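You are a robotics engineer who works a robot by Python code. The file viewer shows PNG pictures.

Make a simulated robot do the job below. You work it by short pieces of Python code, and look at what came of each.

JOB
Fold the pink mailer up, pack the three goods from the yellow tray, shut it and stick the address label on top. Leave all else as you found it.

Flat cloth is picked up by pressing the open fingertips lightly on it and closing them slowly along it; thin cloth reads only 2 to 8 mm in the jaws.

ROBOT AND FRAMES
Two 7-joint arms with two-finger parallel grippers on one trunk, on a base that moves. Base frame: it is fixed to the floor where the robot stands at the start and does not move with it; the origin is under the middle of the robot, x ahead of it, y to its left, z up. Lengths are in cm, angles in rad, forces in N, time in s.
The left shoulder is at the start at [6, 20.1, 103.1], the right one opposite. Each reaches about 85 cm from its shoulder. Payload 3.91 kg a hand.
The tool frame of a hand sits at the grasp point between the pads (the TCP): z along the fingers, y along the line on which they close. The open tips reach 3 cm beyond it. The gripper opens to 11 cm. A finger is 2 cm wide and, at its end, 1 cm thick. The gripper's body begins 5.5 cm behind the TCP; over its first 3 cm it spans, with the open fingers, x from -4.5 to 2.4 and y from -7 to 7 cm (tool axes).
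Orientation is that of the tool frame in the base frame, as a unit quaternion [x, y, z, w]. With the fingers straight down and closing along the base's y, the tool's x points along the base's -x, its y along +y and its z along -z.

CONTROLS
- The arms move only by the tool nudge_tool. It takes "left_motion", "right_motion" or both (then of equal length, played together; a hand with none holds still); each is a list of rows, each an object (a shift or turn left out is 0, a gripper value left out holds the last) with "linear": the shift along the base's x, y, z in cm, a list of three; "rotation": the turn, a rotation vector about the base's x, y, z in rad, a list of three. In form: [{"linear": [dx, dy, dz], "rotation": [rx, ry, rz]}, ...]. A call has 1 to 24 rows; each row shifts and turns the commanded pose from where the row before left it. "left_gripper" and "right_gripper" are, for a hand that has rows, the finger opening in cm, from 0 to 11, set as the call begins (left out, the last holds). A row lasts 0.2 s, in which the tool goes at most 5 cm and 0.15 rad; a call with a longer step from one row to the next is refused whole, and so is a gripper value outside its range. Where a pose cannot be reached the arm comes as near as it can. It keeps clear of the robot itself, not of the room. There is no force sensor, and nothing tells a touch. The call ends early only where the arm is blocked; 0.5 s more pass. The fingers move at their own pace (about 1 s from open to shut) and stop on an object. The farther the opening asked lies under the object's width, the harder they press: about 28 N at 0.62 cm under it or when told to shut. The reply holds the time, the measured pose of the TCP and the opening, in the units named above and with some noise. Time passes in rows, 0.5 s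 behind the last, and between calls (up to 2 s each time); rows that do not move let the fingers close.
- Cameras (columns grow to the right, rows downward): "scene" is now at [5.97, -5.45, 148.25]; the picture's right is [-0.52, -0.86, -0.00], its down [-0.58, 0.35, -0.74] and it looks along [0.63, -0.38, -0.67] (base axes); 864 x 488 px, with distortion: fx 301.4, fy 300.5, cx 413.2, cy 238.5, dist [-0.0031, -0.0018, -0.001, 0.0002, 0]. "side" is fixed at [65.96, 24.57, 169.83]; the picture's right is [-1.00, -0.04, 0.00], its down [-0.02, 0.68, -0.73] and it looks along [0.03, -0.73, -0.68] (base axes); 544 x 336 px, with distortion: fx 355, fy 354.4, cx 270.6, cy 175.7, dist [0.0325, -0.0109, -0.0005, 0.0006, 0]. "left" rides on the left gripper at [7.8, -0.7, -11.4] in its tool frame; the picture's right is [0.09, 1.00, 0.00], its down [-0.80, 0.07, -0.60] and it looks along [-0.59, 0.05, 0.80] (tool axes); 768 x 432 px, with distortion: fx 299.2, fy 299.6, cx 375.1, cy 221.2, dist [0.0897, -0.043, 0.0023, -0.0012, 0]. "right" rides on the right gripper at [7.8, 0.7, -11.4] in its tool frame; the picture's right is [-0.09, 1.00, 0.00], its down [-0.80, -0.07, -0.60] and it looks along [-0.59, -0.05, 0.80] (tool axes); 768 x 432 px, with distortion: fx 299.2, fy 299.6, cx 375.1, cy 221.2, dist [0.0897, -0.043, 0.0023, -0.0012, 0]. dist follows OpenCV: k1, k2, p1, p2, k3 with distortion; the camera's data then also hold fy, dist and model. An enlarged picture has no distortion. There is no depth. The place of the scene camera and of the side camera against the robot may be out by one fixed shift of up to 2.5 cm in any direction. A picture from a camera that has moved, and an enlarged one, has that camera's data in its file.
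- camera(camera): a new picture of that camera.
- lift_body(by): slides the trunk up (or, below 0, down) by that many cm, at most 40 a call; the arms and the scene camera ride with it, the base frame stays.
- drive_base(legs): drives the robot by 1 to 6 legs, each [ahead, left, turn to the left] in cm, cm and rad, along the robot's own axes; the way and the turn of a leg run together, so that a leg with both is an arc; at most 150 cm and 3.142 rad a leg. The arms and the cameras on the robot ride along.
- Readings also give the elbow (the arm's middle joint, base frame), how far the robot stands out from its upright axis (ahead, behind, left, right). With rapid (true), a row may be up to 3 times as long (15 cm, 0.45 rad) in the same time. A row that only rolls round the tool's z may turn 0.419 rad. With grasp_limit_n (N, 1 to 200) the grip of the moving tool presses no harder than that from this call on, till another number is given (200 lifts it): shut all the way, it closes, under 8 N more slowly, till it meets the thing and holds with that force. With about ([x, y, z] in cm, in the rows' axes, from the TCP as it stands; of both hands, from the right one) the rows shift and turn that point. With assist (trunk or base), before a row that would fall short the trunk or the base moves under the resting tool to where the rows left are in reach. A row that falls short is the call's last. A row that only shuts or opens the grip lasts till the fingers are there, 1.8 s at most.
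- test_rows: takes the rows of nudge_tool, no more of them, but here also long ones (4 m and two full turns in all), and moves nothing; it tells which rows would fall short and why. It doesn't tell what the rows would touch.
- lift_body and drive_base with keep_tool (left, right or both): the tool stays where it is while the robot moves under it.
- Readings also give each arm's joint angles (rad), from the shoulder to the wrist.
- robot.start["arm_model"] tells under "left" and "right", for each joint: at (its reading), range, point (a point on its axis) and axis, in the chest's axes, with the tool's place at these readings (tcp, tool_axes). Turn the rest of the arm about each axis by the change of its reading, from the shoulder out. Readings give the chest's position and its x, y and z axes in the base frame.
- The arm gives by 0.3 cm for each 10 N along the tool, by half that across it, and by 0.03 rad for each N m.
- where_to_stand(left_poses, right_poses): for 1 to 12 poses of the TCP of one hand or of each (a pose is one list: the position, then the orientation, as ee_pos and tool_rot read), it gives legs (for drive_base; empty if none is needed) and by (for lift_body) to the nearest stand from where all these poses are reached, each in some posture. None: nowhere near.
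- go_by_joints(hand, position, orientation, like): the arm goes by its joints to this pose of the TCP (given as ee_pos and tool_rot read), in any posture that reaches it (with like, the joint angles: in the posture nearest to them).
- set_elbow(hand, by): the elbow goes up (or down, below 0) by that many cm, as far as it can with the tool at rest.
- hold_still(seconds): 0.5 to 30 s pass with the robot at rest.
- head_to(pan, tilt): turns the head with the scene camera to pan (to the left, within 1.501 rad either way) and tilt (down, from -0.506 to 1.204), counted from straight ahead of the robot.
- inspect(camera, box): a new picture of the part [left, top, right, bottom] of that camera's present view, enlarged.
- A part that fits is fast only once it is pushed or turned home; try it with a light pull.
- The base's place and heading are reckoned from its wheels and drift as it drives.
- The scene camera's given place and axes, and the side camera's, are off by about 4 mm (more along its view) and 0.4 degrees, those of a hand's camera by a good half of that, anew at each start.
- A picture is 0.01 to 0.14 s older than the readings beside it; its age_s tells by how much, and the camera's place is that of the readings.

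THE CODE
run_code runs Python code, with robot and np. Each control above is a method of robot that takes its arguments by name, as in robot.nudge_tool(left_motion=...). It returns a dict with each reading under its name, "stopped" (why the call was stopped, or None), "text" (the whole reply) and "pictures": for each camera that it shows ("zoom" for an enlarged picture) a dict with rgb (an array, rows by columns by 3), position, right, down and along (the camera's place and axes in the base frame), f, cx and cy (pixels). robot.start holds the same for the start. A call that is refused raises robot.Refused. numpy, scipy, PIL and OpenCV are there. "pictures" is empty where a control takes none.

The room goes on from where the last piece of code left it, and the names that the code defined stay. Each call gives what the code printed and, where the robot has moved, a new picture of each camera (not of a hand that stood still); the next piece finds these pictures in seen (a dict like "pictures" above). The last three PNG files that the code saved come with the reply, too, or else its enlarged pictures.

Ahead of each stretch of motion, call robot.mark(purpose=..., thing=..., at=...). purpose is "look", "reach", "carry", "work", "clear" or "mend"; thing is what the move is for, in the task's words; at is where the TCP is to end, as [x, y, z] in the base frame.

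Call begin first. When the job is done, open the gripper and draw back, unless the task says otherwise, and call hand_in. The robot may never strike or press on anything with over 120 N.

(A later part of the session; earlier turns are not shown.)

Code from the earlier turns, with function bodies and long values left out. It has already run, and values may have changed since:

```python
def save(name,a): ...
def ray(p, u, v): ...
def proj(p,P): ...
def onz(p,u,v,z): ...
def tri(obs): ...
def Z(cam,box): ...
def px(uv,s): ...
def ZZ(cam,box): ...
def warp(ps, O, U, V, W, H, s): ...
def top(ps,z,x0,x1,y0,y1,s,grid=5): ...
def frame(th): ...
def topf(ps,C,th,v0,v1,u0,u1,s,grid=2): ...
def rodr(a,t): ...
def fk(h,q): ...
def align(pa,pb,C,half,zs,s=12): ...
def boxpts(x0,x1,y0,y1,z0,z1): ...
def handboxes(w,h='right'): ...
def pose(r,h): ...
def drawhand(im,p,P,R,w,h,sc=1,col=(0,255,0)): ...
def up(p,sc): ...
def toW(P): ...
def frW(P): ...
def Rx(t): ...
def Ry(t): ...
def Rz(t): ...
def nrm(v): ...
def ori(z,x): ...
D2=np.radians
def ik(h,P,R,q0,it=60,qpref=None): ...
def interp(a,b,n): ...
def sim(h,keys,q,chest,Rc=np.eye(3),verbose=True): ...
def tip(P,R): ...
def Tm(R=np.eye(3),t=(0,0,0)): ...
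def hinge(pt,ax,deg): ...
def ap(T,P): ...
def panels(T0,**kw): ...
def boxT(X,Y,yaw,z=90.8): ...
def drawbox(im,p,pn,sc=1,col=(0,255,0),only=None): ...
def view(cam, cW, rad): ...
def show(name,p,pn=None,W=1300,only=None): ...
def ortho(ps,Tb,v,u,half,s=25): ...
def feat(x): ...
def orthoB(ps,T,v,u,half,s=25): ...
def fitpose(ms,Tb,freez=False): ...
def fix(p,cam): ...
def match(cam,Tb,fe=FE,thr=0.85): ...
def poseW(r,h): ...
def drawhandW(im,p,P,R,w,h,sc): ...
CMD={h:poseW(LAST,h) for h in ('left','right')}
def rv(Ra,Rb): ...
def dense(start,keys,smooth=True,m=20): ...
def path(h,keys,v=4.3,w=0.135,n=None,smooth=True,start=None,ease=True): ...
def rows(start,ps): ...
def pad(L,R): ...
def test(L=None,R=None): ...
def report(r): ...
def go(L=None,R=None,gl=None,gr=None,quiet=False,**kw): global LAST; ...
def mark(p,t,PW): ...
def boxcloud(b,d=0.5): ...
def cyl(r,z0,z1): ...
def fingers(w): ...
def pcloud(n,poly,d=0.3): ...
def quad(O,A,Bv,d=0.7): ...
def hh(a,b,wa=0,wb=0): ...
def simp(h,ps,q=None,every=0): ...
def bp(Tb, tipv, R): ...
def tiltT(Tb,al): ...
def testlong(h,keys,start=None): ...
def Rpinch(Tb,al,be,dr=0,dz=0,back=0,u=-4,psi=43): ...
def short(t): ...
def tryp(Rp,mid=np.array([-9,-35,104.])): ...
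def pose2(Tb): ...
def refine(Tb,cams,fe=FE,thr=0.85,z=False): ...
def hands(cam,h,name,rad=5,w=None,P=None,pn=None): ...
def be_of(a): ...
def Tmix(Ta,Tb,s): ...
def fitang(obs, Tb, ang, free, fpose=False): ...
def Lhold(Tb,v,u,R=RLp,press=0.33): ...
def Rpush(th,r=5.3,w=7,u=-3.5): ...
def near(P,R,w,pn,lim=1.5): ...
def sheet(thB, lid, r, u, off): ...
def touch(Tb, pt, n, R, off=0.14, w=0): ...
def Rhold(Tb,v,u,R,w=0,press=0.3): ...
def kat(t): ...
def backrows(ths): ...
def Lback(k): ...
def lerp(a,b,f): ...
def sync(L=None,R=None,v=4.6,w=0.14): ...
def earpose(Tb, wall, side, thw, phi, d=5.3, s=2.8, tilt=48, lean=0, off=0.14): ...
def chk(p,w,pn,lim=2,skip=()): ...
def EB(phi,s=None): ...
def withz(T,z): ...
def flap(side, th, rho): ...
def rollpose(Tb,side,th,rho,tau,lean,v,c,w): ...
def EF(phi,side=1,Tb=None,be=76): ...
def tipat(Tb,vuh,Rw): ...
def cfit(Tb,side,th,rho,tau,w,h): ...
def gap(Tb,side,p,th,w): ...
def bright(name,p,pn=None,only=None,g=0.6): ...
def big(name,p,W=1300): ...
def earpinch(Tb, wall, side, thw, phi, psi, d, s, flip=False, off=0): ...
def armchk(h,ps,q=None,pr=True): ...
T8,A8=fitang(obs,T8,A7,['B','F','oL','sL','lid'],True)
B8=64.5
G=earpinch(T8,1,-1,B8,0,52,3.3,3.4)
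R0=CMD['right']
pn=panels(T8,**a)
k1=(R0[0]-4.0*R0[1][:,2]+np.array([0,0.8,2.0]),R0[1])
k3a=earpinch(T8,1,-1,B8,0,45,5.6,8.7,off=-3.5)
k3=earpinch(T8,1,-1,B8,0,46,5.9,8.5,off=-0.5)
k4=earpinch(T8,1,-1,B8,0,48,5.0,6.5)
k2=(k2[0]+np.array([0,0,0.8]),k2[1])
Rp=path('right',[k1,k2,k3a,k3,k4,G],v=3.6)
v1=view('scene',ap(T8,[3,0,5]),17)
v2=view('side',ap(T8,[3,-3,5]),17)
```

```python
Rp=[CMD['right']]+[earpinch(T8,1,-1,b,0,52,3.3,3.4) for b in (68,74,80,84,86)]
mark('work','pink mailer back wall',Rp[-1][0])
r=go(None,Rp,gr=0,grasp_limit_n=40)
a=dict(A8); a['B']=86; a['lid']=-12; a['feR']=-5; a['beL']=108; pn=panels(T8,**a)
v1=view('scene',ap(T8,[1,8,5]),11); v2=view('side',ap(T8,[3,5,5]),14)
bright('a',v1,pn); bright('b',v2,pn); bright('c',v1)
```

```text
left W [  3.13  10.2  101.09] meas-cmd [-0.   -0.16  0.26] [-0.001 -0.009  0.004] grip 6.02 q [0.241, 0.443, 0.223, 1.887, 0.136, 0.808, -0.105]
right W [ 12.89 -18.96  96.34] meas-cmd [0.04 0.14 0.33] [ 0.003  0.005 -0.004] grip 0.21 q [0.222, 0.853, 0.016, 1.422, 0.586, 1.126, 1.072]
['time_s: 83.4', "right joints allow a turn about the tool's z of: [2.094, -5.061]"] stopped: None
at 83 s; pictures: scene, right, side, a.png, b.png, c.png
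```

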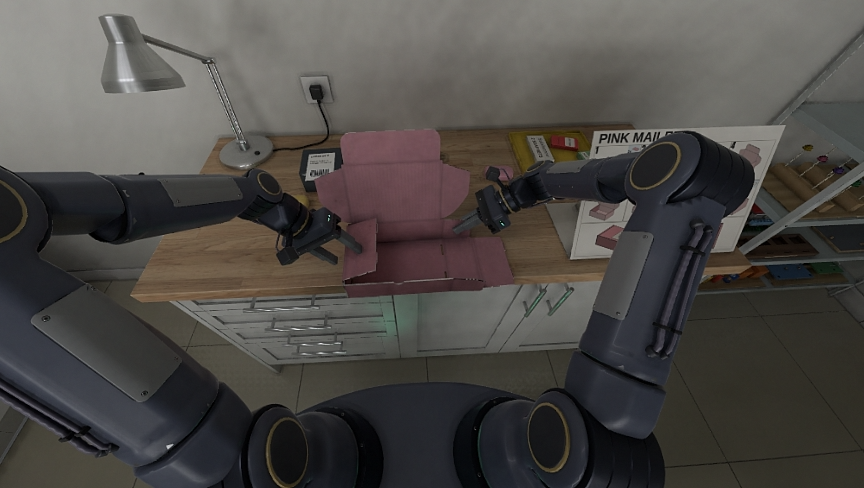

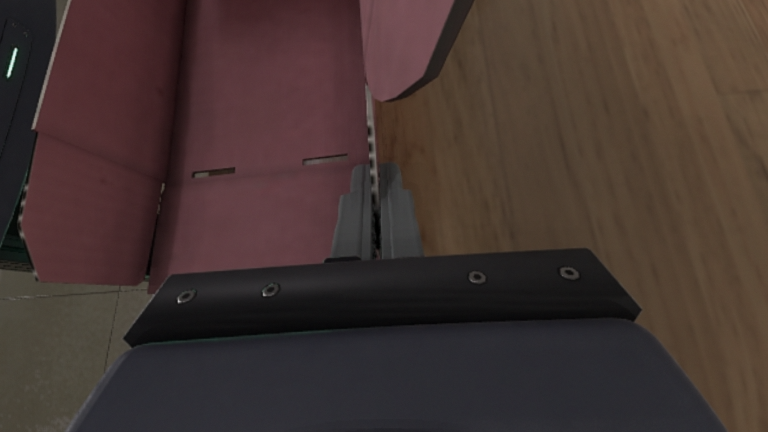

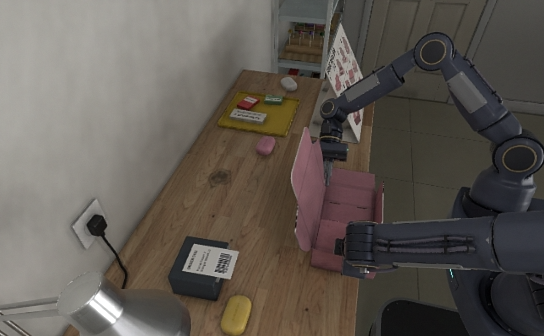

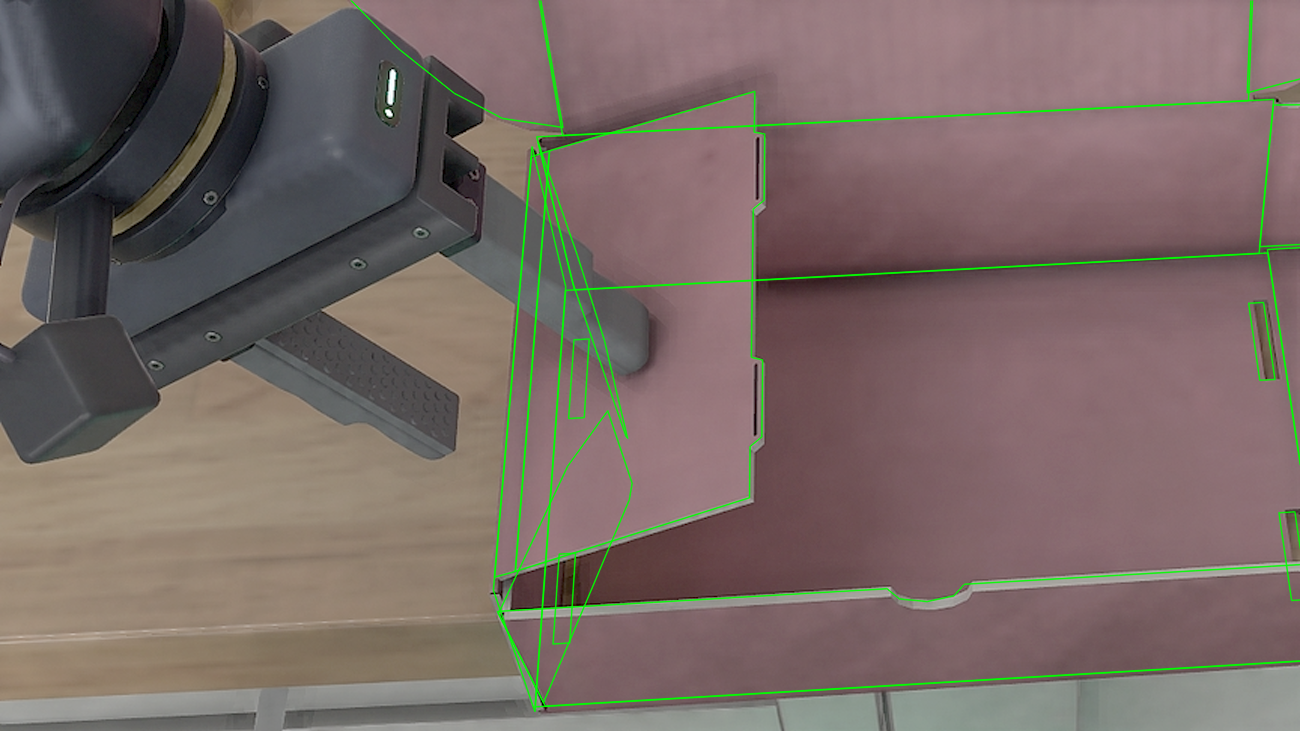

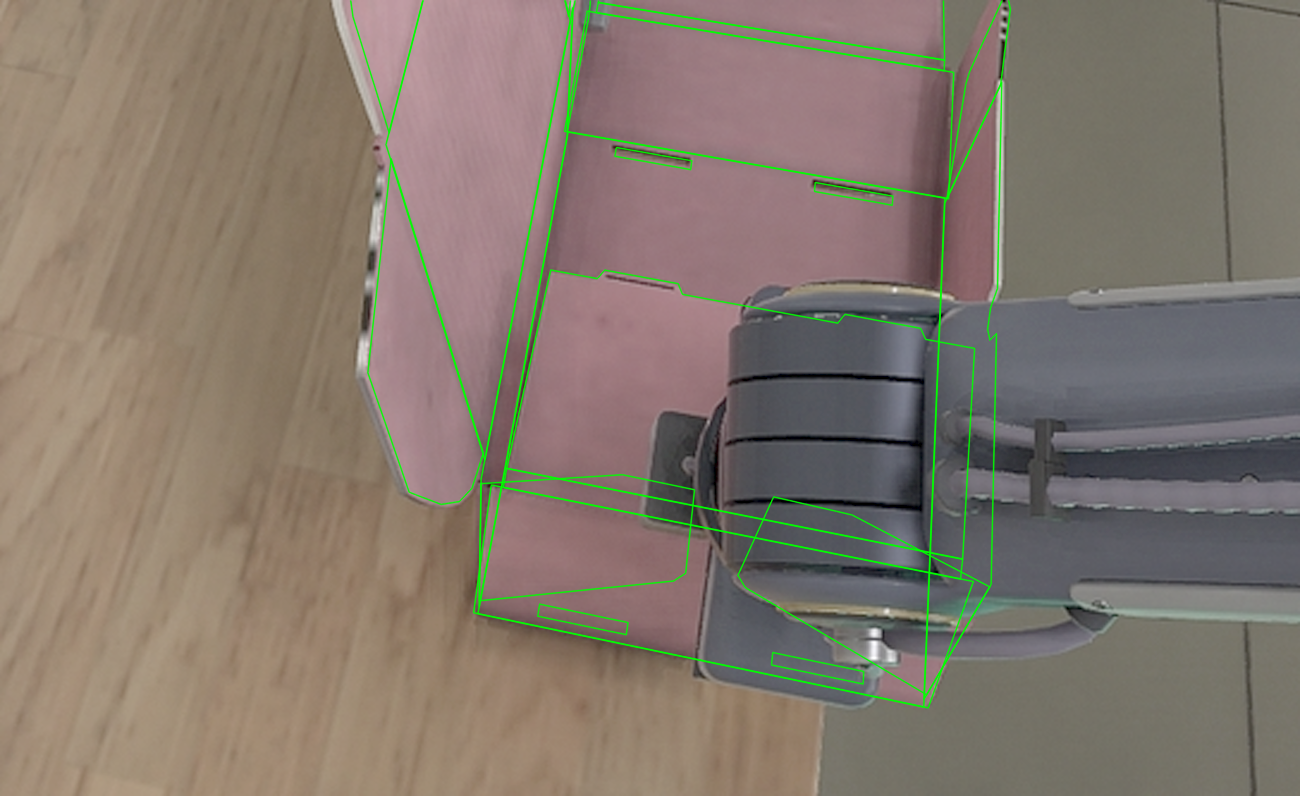

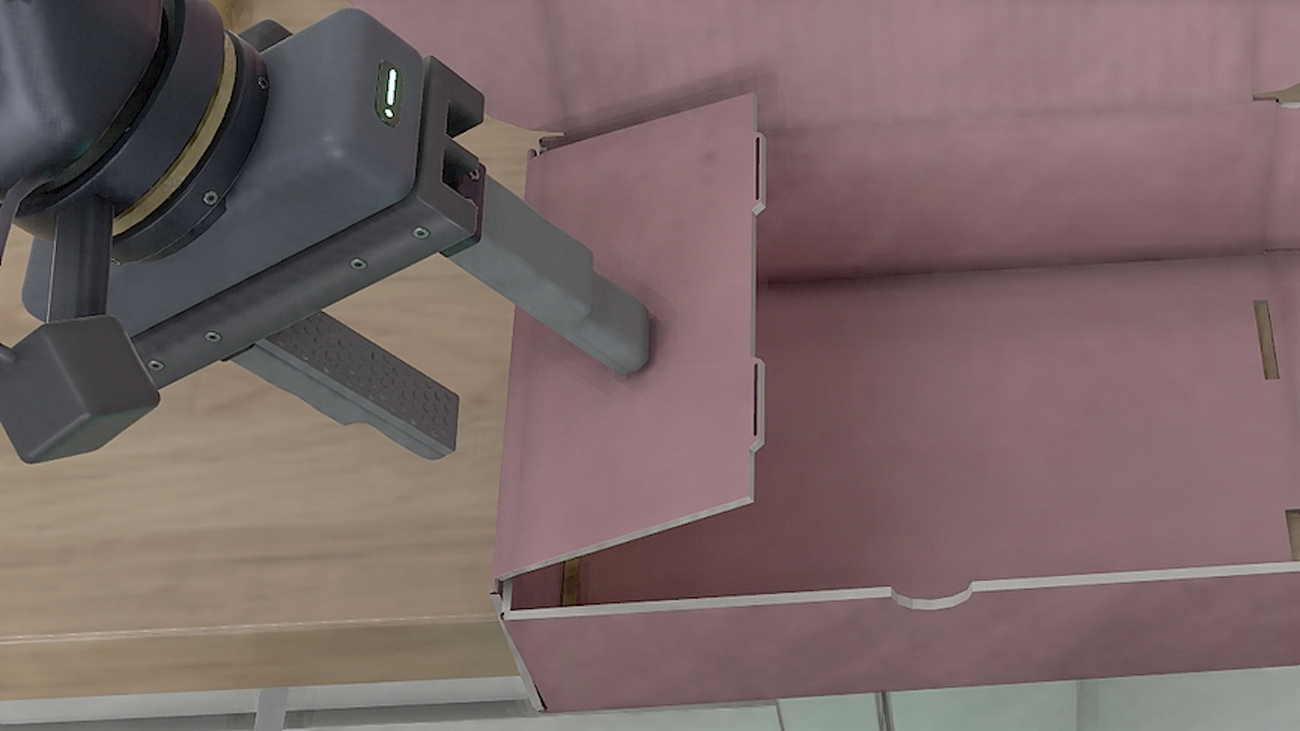

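```python
TL=T8.copy(); TL[2,3]=91.15; TL[1,3]-=0.35
for rho in (66,70,74): print(rho,cfit(TL,1,91.4,rho,31,6,'left'))
print(ap(np.linalg.inv(TL),CMD['left'][0]).round(2), ap(np.linalg.inv(TL),CMD['left'][0]+CMD['left'][1]@np.array([0,-3,3])).round(2))
vL=ap(np.linalg.inv(TL),CMD['left'][0])[0]
def tips(Tb,p,w):
    Ti=np.linalg.inv(Tb); return ap(Ti,p[0]+p[1]@np.array([0,-w/2,3]))[1:].round(2),ap(Ti,p[0]+p[1]@np.array([0,w/2,3]))[1:].round(2)
for th,rho,tau,c,w in [(91.4,72,31,3.5,6),(91,85,30,3.5,6),(91,100,28,3.5,6),(90.5,114,26,3.5,6),(90,118,24,3.7,4.4),(90,130,16,4.2,4.4),(90,140,8,4.9,4.4),(90,150,3,4.9,2.9),(90,158,0,5.3,2.9),(90,172,0,5.2,1.5)]:
    p=rollpose(TL,1,th,rho,tau,0,vL,c,w); print(rho,w,ap(np.linalg.inv(TL),p[0]).round(2),tips(TL,p,w),gap(TL,1,p,90,w),chk(p,w,pn,2,skip=('iL','oL','sL','eL')))
```

```text
66 (np.float64(3.3), np.float64(0.29))
70 (np.float64(3.28), np.float64(0.08))
74 (np.float64(3.24), np.float64(0.14))
[-1.34 12.72  9.68] [-1.24  8.6   8.66]
72 6 [-1.34 12.46  9.72] (array([8.34, 8.69]), array([13.48,  5.6 ])) outer tip u,h 13.5 5.6 gap 1.49 []
85 6 [-1.34 12.25  9.09] (array([8.15, 7.99]), array([13.35,  4.99])) outer tip u,h 13.3 5.0 gap 1.36 []
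100 6 [-1.34 12.1   8.34] (array([8.04, 7.1 ]), array([13.34,  4.29])) outer tip u,h 13.3 4.3 gap 1.35 []
114 6 [-1.34 12.21  7.67] (array([8.2 , 6.29]), array([13.59,  3.66])) outer tip u,h 13.6 3.7 gap 1.60 []
118 4.4 [-1.34 11.38  7.84] (array([8.15, 6.  ]), array([12.17,  4.21])) outer tip u,h 12.2 4.2 gap 0.18 []
130 4.4 [-1.34 11.04  7.26] (array([8.1 , 4.98]), array([12.33,  3.77])) outer tip u,h 12.3 3.8 gap 0.34 []
140 4.4 [-1.34 10.7   6.53] (array([8.1 , 3.87]), array([12.46,  3.26])) outer tip u,h 12.5 3.3 gap 0.47 []
150 2.9 [-1.34 10.33  6.21] (array([8.73, 3.29]), array([11.62,  3.14])) outer tip u,h 11.6 3.1 gap -0.37 []
158 2.9 [-1.34 10.59  5.54] (array([9.14, 2.54]), array([12.04,  2.54])) outer tip u,h 12.0 2.5 gap 0.05 []
172 1.5 [-1.34 11.09  5.09] (array([10.34,  2.09]), array([11.84,  2.09])) outer tip u,h 11.8 2.1 gap -0.15 []
at 83 s; pictures: none, as the robot has not moved
```

```python
keys=[rollpose(TL,1,th,rho,tau,0,vL,c,6) for th,rho,tau,c in [(91.4,78,30.5,3.3),(91.2,90,29,3.3),(91,102,27.5,3.3),(90.7,112,26,3.3),(90.5,119,25,3.35)]]
mark('work','pink mailer left inner wall',keys[-1][0])
r=go(keys,None)
a.update(oL=90.5,sL=88,iL=26,feL=100,beL=100); pn=panels(T8,**a)
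v1=view('scene',ap(T8,[1,8,5]),11); v2=view('side',ap(T8,[3,5,5]),14); v3=view('right',ap(T8,[0,9,4]),9) if False else None
bright('a',v1,pn); bright('b',v2,pn); bright('c',v1)
```

```text
left W [ 3.2   9.98 98.99] meas-cmd [ 0.05 -0.07  0.32] [-0.009 -0.003  0.005] grip 6.05 q [0.154, 0.485, 0.166, 1.89, 0.026, 0.764, -0.014]
right W [ 12.89 -18.96  96.34] meas-cmd [0.04 0.14 0.33] [ 0.003  0.004 -0.001] grip 0.21 q [0.222, 0.853, 0.016, 1.424, 0.586, 1.126, 1.072]
['time_s: 84.7', "left joints allow a turn about the tool's z of: [3.84, -3.84]"] stopped: None
at 85 s; pictures: scene, left, side, a.png, b.png, c.png
```

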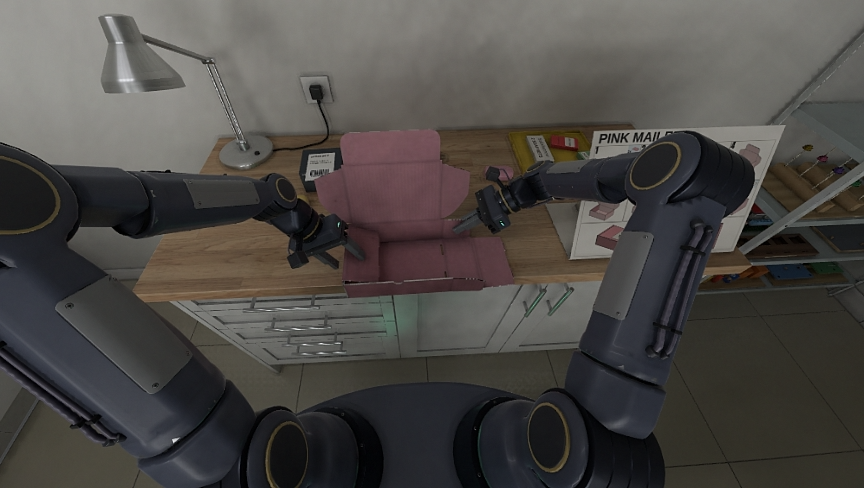

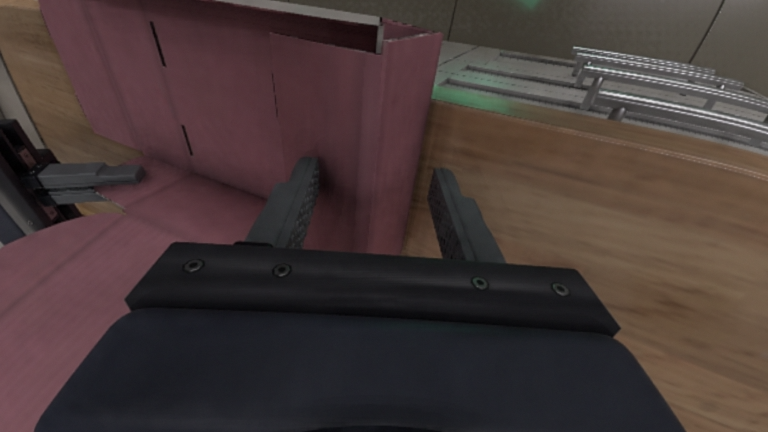

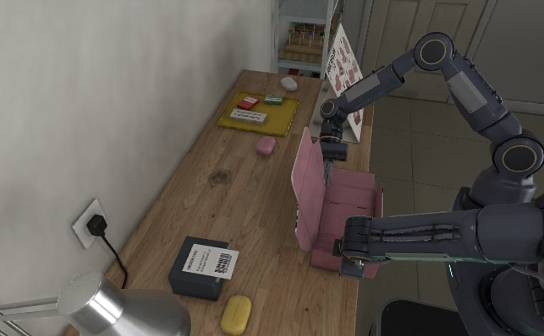

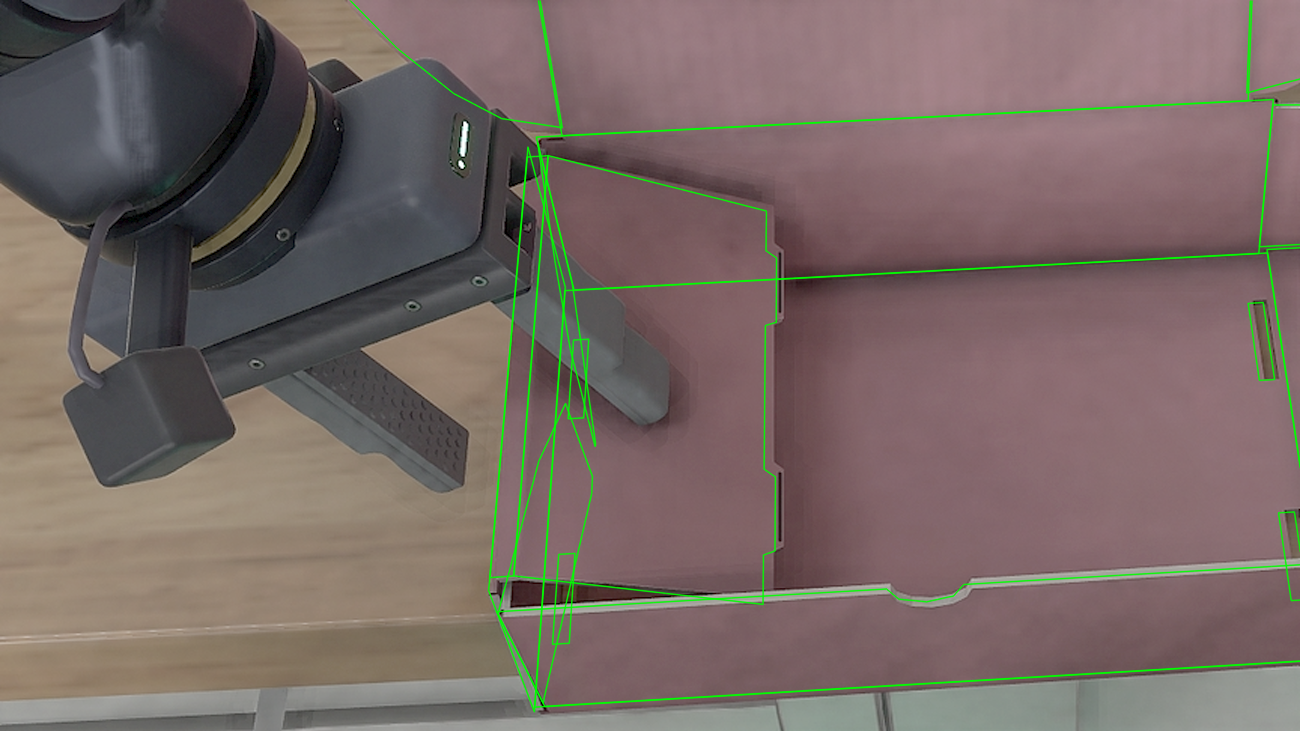

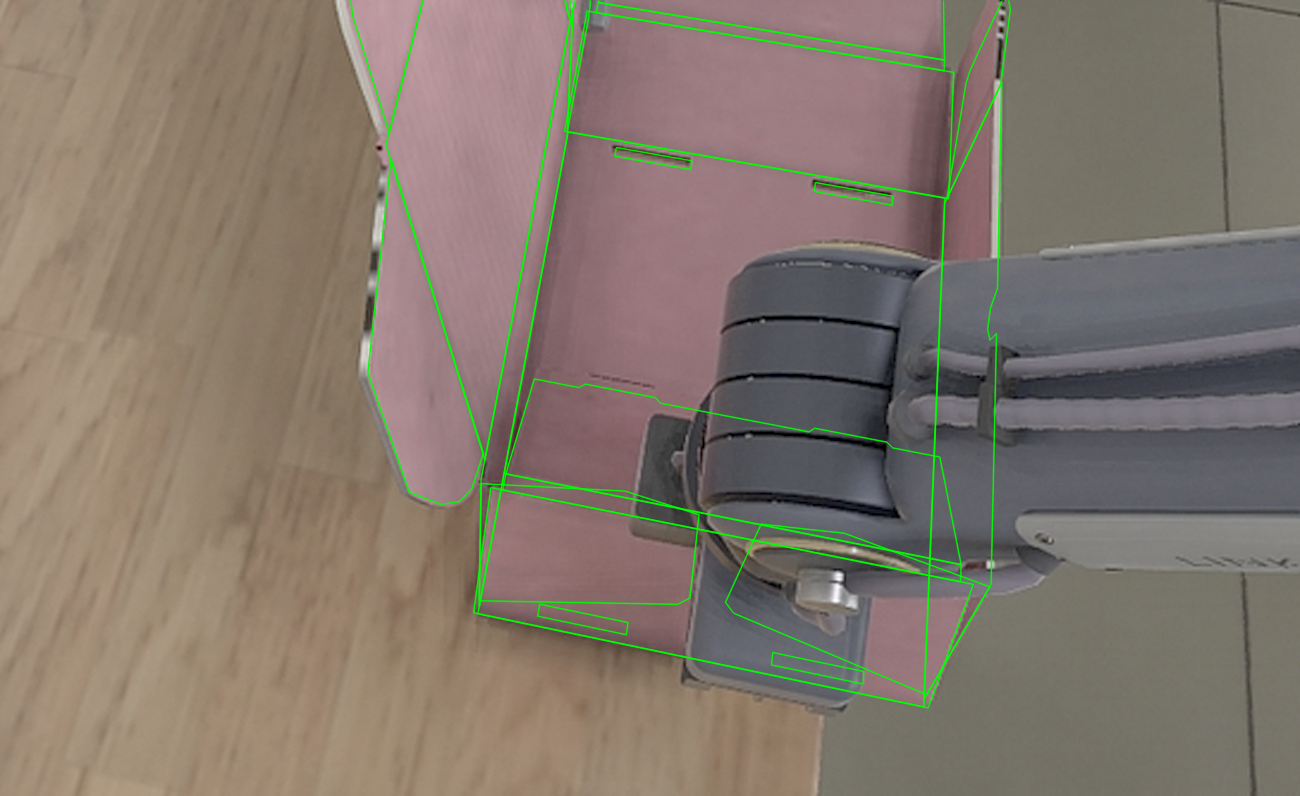

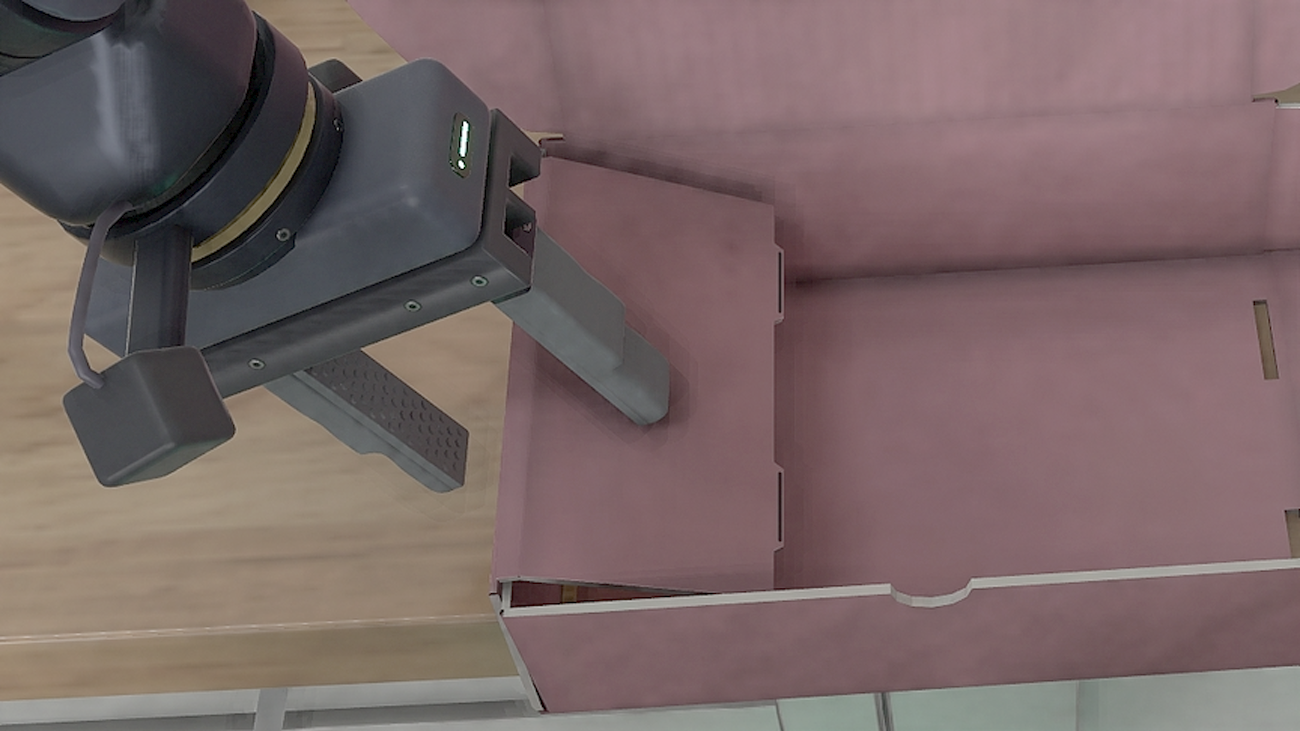

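```python
keys=[rollpose(TL,1,th,rho,tau,0,vL,c,4.4) for th,rho,tau,c in [(90.3,119,25,3.5),(90,122,22,3.75),(90,129,17,4.15),(90,136,12,4.6),(90,142,7,5.2)]]
for p in keys: print(tips(TL,p,4.4),gap(TL,1,p,90,4.4))
Rk=[earpinch(T8,1,-1,b,0,52,3.3,3.4) for b in (86,86,87,88,88.5)]
mark('work','pink mailer left inner wall',keys[-1][0])
r=go(keys,Rk,gl=4.4)
a.update(oL=90,sL=70,iL=68,feL=95,beL=95,B=88,F=86); pn=panels(T8,**a)
v1=view('scene',ap(T8,[1,8,5]),11); v2=view('side',ap(T8,[3,5,5]),14)
bright('a',v1,pn); bright('b',v2,pn); hands('left','left','c',rad=8,pn=pn)
```

```text
(array([8.3 , 6.01]), array([12.29,  4.15])) outer tip u,h 12.3 4.1 gap 0.30
(array([8.2 , 5.73]), array([12.28,  4.08])) outer tip u,h 12.3 4.1 gap 0.29
(array([8.1 , 5.07]), array([12.31,  3.78])) outer tip u,h 12.3 3.8 gap 0.32
(array([8.08, 4.33]), array([12.38,  3.42])) outer tip u,h 12.4 3.4 gap 0.39
(array([8.03, 3.51]), array([12.4 ,  2.97])) outer tip u,h 12.4 3.0 gap 0.41
left W [ 3.19  8.23 97.56] meas-cmd [ 0.03 -0.01  0.19] [-0.002 -0.003  0.003] grip 4.74 q [-0.213, 0.548, -0.035, 1.878, -0.297, 0.771, 0.41]
right W [ 12.65 -19.    96.35] meas-cmd [0.02 0.1  0.32] [ 0.002  0.001 -0.   ] grip 0.21 q [0.232, 0.838, 0.028, 1.456, 0.593, 1.089, 1.021]
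['time_s: 87.1', "left joints allow a turn about the tool's z of: [4.014, -3.665]", "right joints allow a turn about the tool's z of: [2.269, -5.061]"] stopped: None
at 87 s; pictures: scene, right, left, side, a.png, b.png, c.png
```

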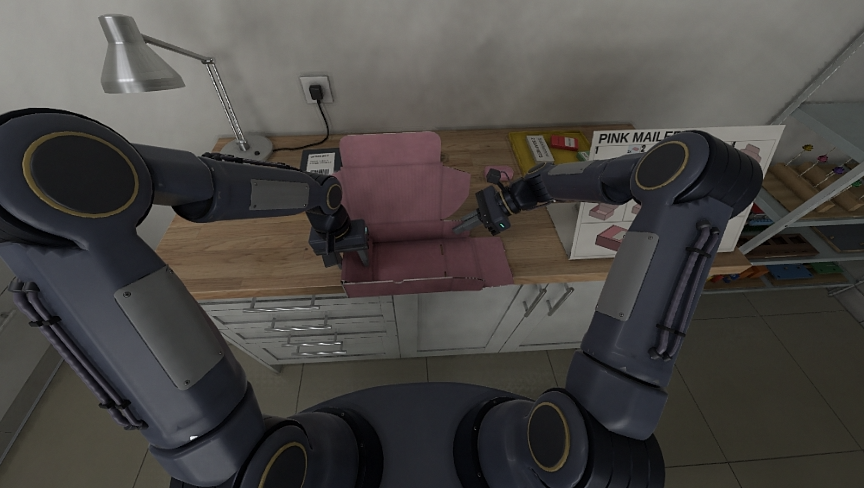

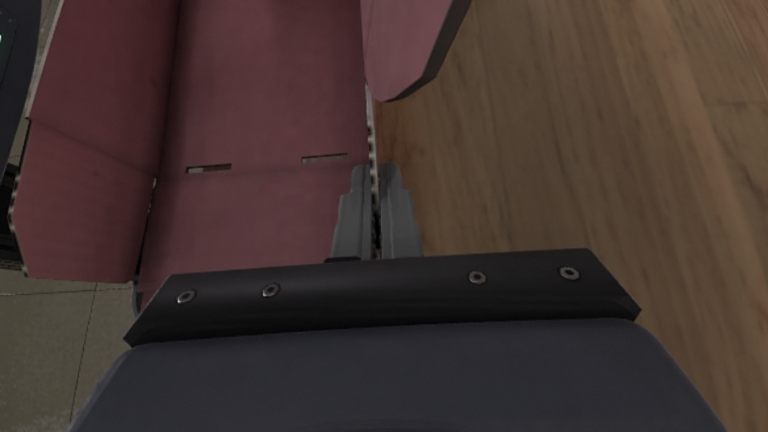

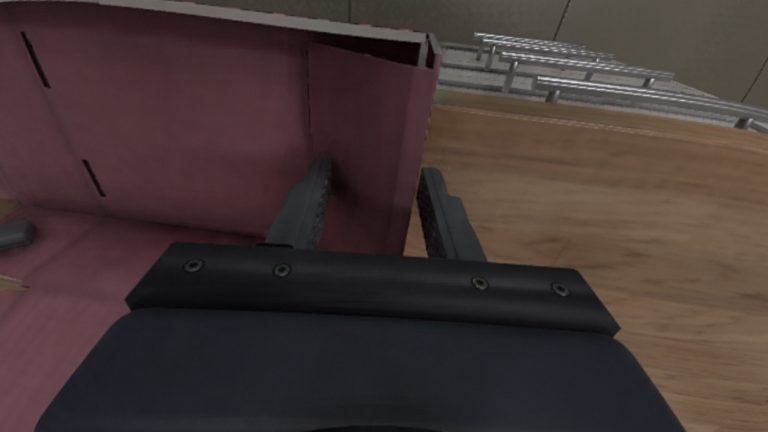

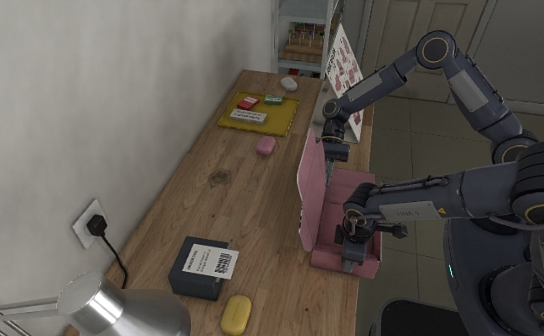

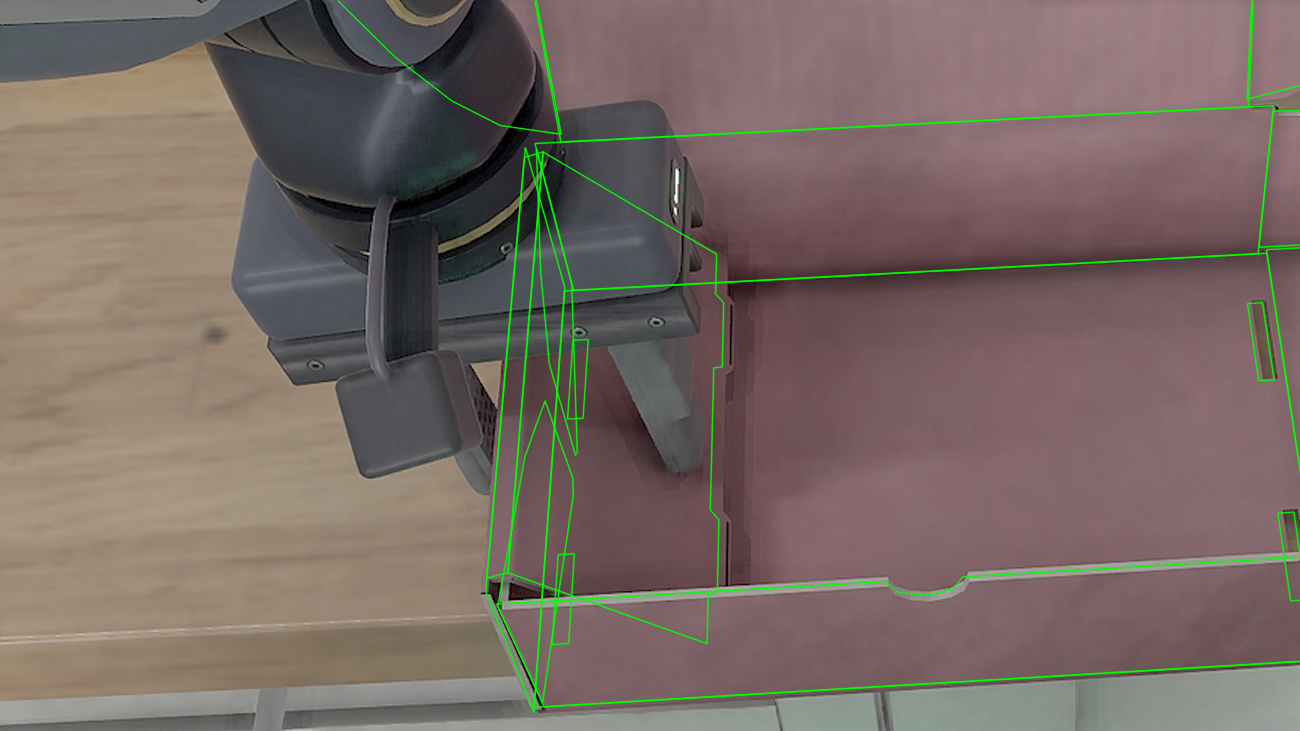

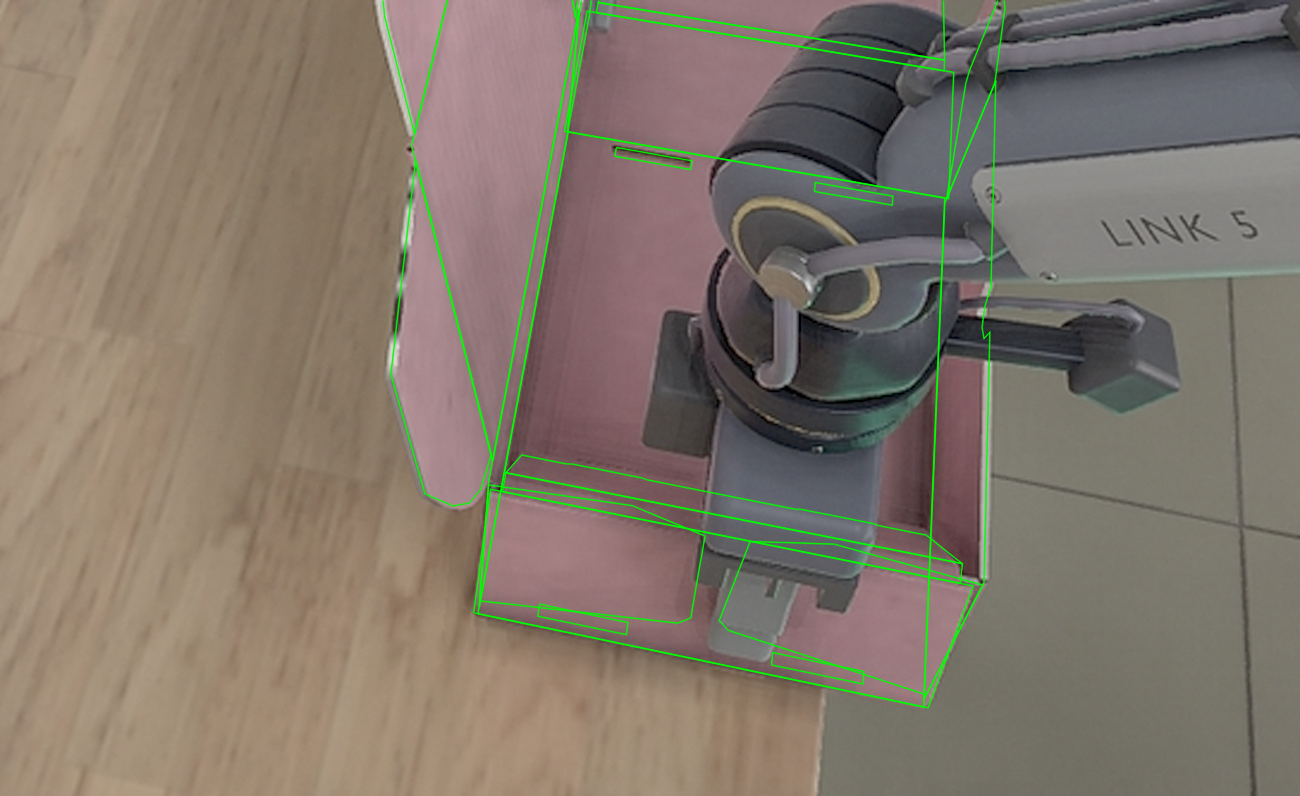

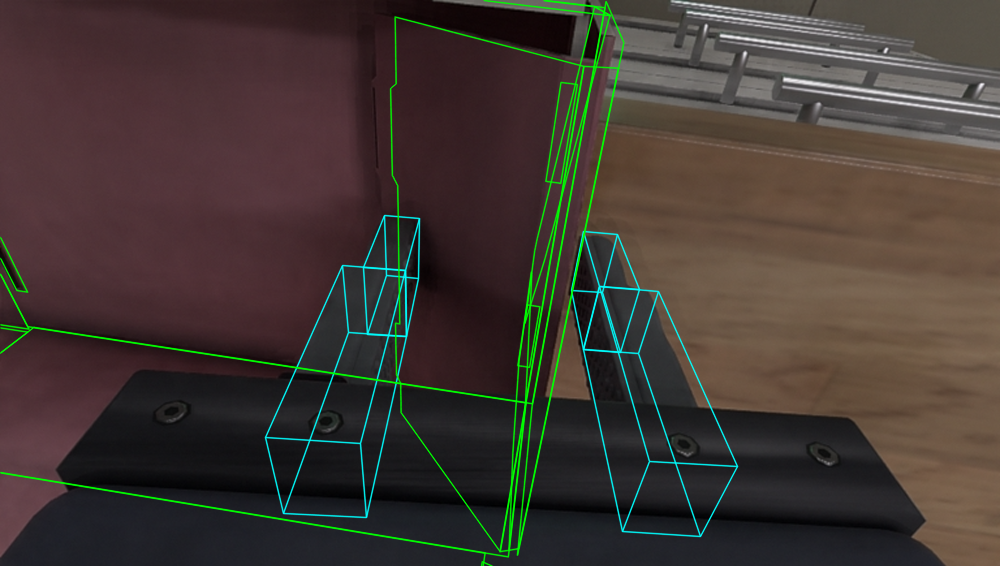

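```python
def wallpose(Tb,side,v,uc,h,tau=0,lean=0):
    # fingers astride a side wall: middle of the tips at (v, side*uc, h)
    z0=np.array([0,-side*np.sin(D2(tau)),-np.cos(D2(tau))]); z=z0*np.cos(D2(lean))+np.array([np.sin(D2(lean)),0,0])
    y=np.array([0,np.cos(D2(tau)),-side*np.sin(D2(tau))]); R=np.stack([np.cross(y,z),y,z],1)
    return bp(Tb,[v,side*uc,h],R)
keys=[wallpose(TL,1,vL,uc,h,tau) for uc,h,tau in [(10.5,3.2,5),(10.55,2.9,2),(10.6,2.4,0)]]
print([tips(TL,p,3.1) for p in keys])
mark('work','pink mailer left inner wall',keys[-1][0])
r=go(keys,None,gl=2.7)
a.update(oL=90,sL=75,iL=78,feL=92,beL=92,B=88,F=86); pn=panels(T8,**a)
v1=view('scene',ap(T8,[1,8,5]),11); v2=view('side',ap(T8,[3,5,5]),14)
bright('a',v1,pn); bright('b',v2,pn); bright('c',view('left',ap(T8,[-3,10,3]),8))
```

```text
[(array([8.96, 3.34]), array([12.04,  3.06])), (array([9.  , 2.95]), array([12.1 ,  2.85])), (array([9.05, 2.4 ]), array([12.15,  2.4 ]))]
left W [ 3.21  8.26 96.75] meas-cmd [0.05 0.01 0.2 ] [-0.002 -0.002  0.005] grip 2.65 q [-0.318, 0.595, -0.106, 1.868, -0.398, 0.799, 0.536]
right W [ 12.66 -19.14  96.42] meas-cmd [ 0.03 -0.04  0.39] [0.001 0.002 0.001] grip 0.21 q [0.234, 0.836, 0.028, 1.456, 0.595, 1.087, 1.019]
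['time_s: 88.9', "left joints allow a turn about the tool's z of: [4.014, -3.665]"] stopped: None
at 89 s; pictures: scene, left, side, a.png, b.png, c.png
```

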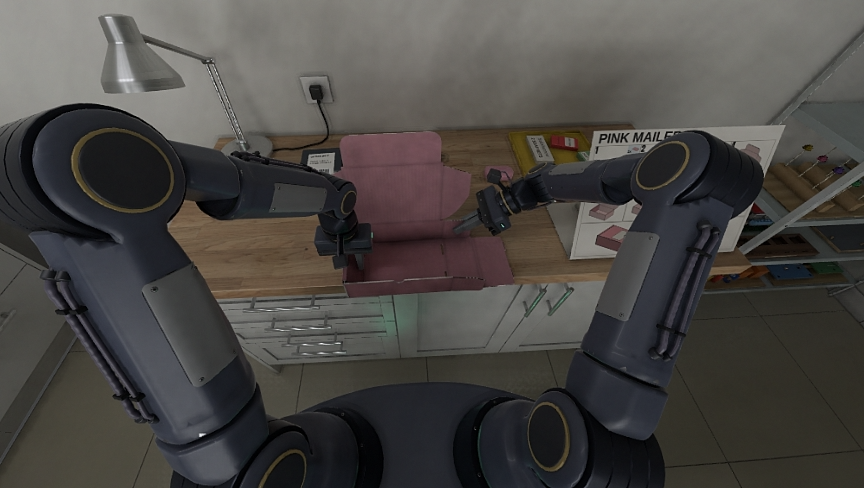

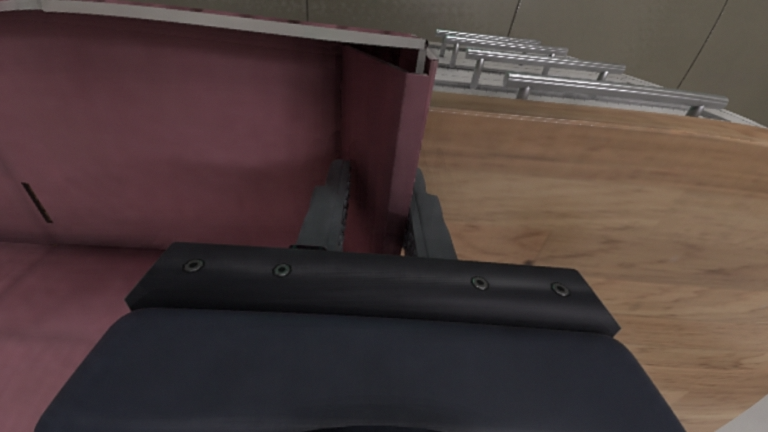

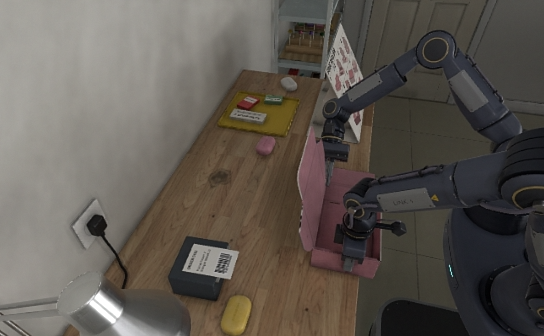

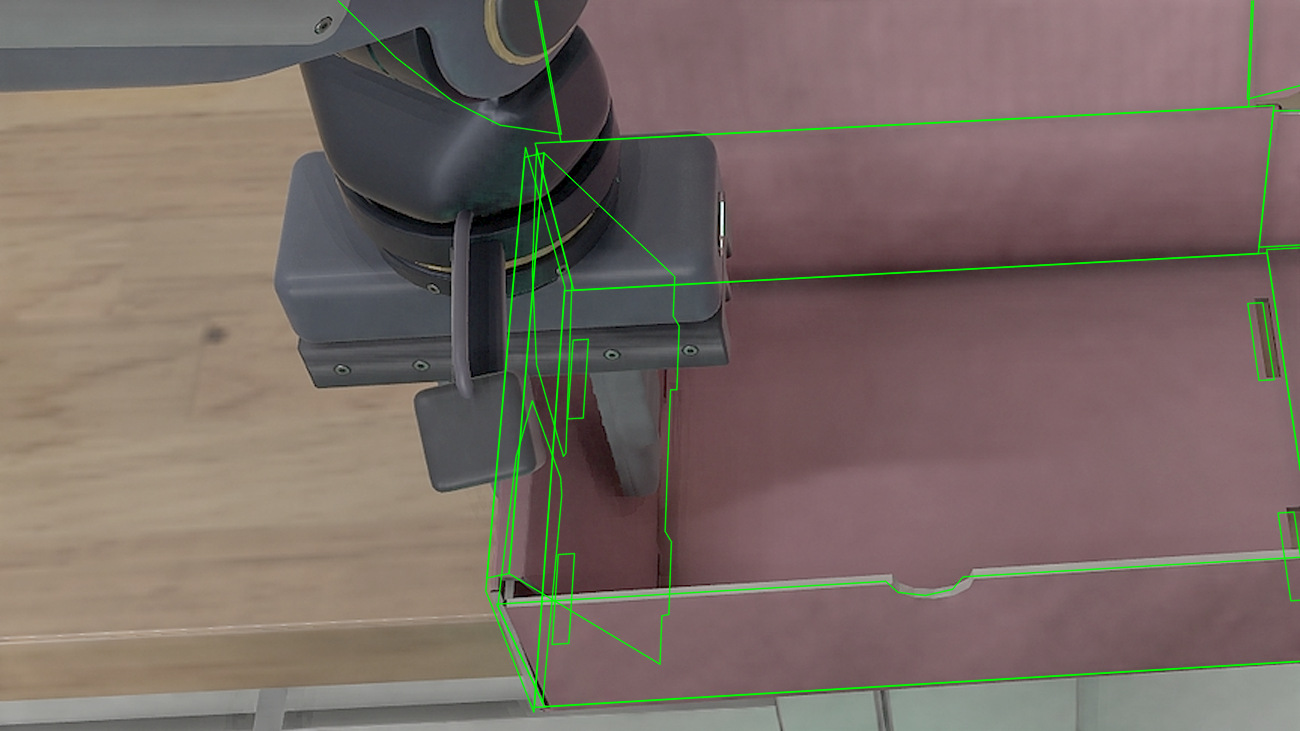

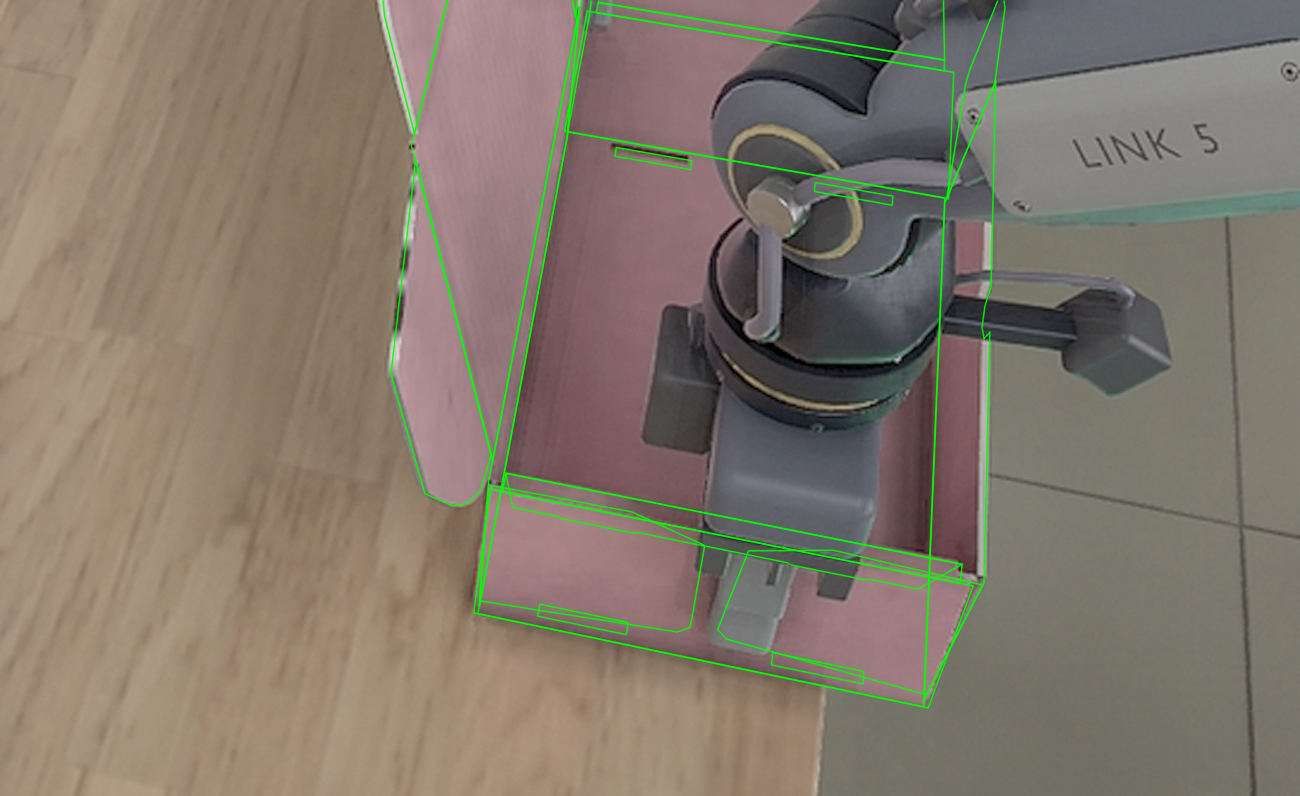

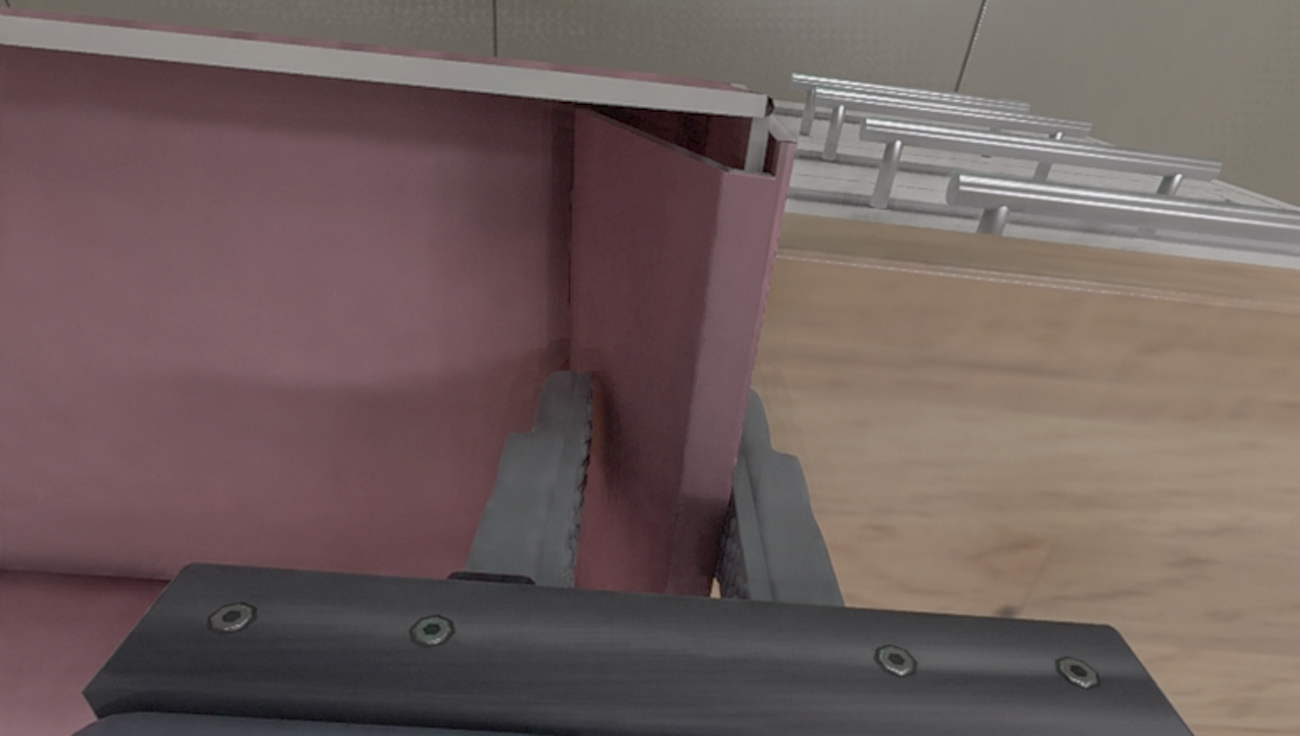

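```python
keys=[wallpose(TL,1,vL,uc,h,0) for uc,h in [(11.15,2.3),(11.58,2.2),(11.6,2.15),(11.6,2.15)]]
mark('work','pink mailer left inner wall',keys[-1][0])
r=go(keys,None,gl=0,grasp_limit_n=20)
print(r['text'])
a.update(oL=90,sL=90,iL=90,feL=90,beL=90,B=88,F=86); pn=panels(T8,**a)
v1=view('scene',ap(T8,[1,9,3]),8); v2=view('side',ap(T8,[3,5,5]),14)
bright('a',v1); bright('b',view('right',ap(T8,[0,9,2]),9)); bright('c',view('left',ap(T8,[-4,10,3]),6))
```

```text
left W [ 3.22  8.79 96.67] meas-cmd [ 0.07 -0.46  0.37] [-0.017 -0.006 -0.003] grip 2.27 q [-0.291, 0.583, -0.099, 1.876, -0.389, 0.787, 0.501]
right W [ 12.73 -18.77  96.24] meas-cmd [0.1  0.33 0.21] [0.003 0.001 0.005] grip 0.21 q [0.23, 0.838, 0.03, 1.457, 0.593, 1.086, 1.021]
['time_s: 89.9', "left joints allow a turn about the tool's z of: [4.014, -3.665]"] stopped: None
time_s: 89.9
left_ee_pos: [47.84, -24.6, 96.67]
left_tool_rot: [0.106, 0.994, -0.009, 0.002]
left_grip_width: 2.27
left_joint angles: [-0.291, 0.583, -0.099, 1.876, -0.389, 0.787, 0.501]
left_elbow: [30.73, -9.18, 138.99]
right_ee_pos: [51.06, -53.57, 96.24]
right_tool_rot: [0.7, 0.562, 0.333, -0.287]
right_grip_width: 0.21
right_joint angles: [0.23, 0.838, 0.03, 1.457, 0.593, 1.086, 1.021]
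right_elbow: [24.92, -67.44, 130.03]
left joints allow a turn about the tool's z of: [4.014, -3.665]
trunk travel left (down, up): [-55.0, 4.0]
robot x, y, heading: [2.14, -28.12, -0.211]
stands out: [59.0, 28.7, 31.0, 39.9]
chest position: [2.34, -28.42, 110.75]
chest axes: [[0.9765, -0.2155, -0.0017], [0.2155, 0.9765, 0.0007], [0.0015, -0.0011, 1.0]]
head pan, tilt: [-0.052, 0.918]
at 90 s; pictures: scene, left, side, a.png, b.png, c.png
```

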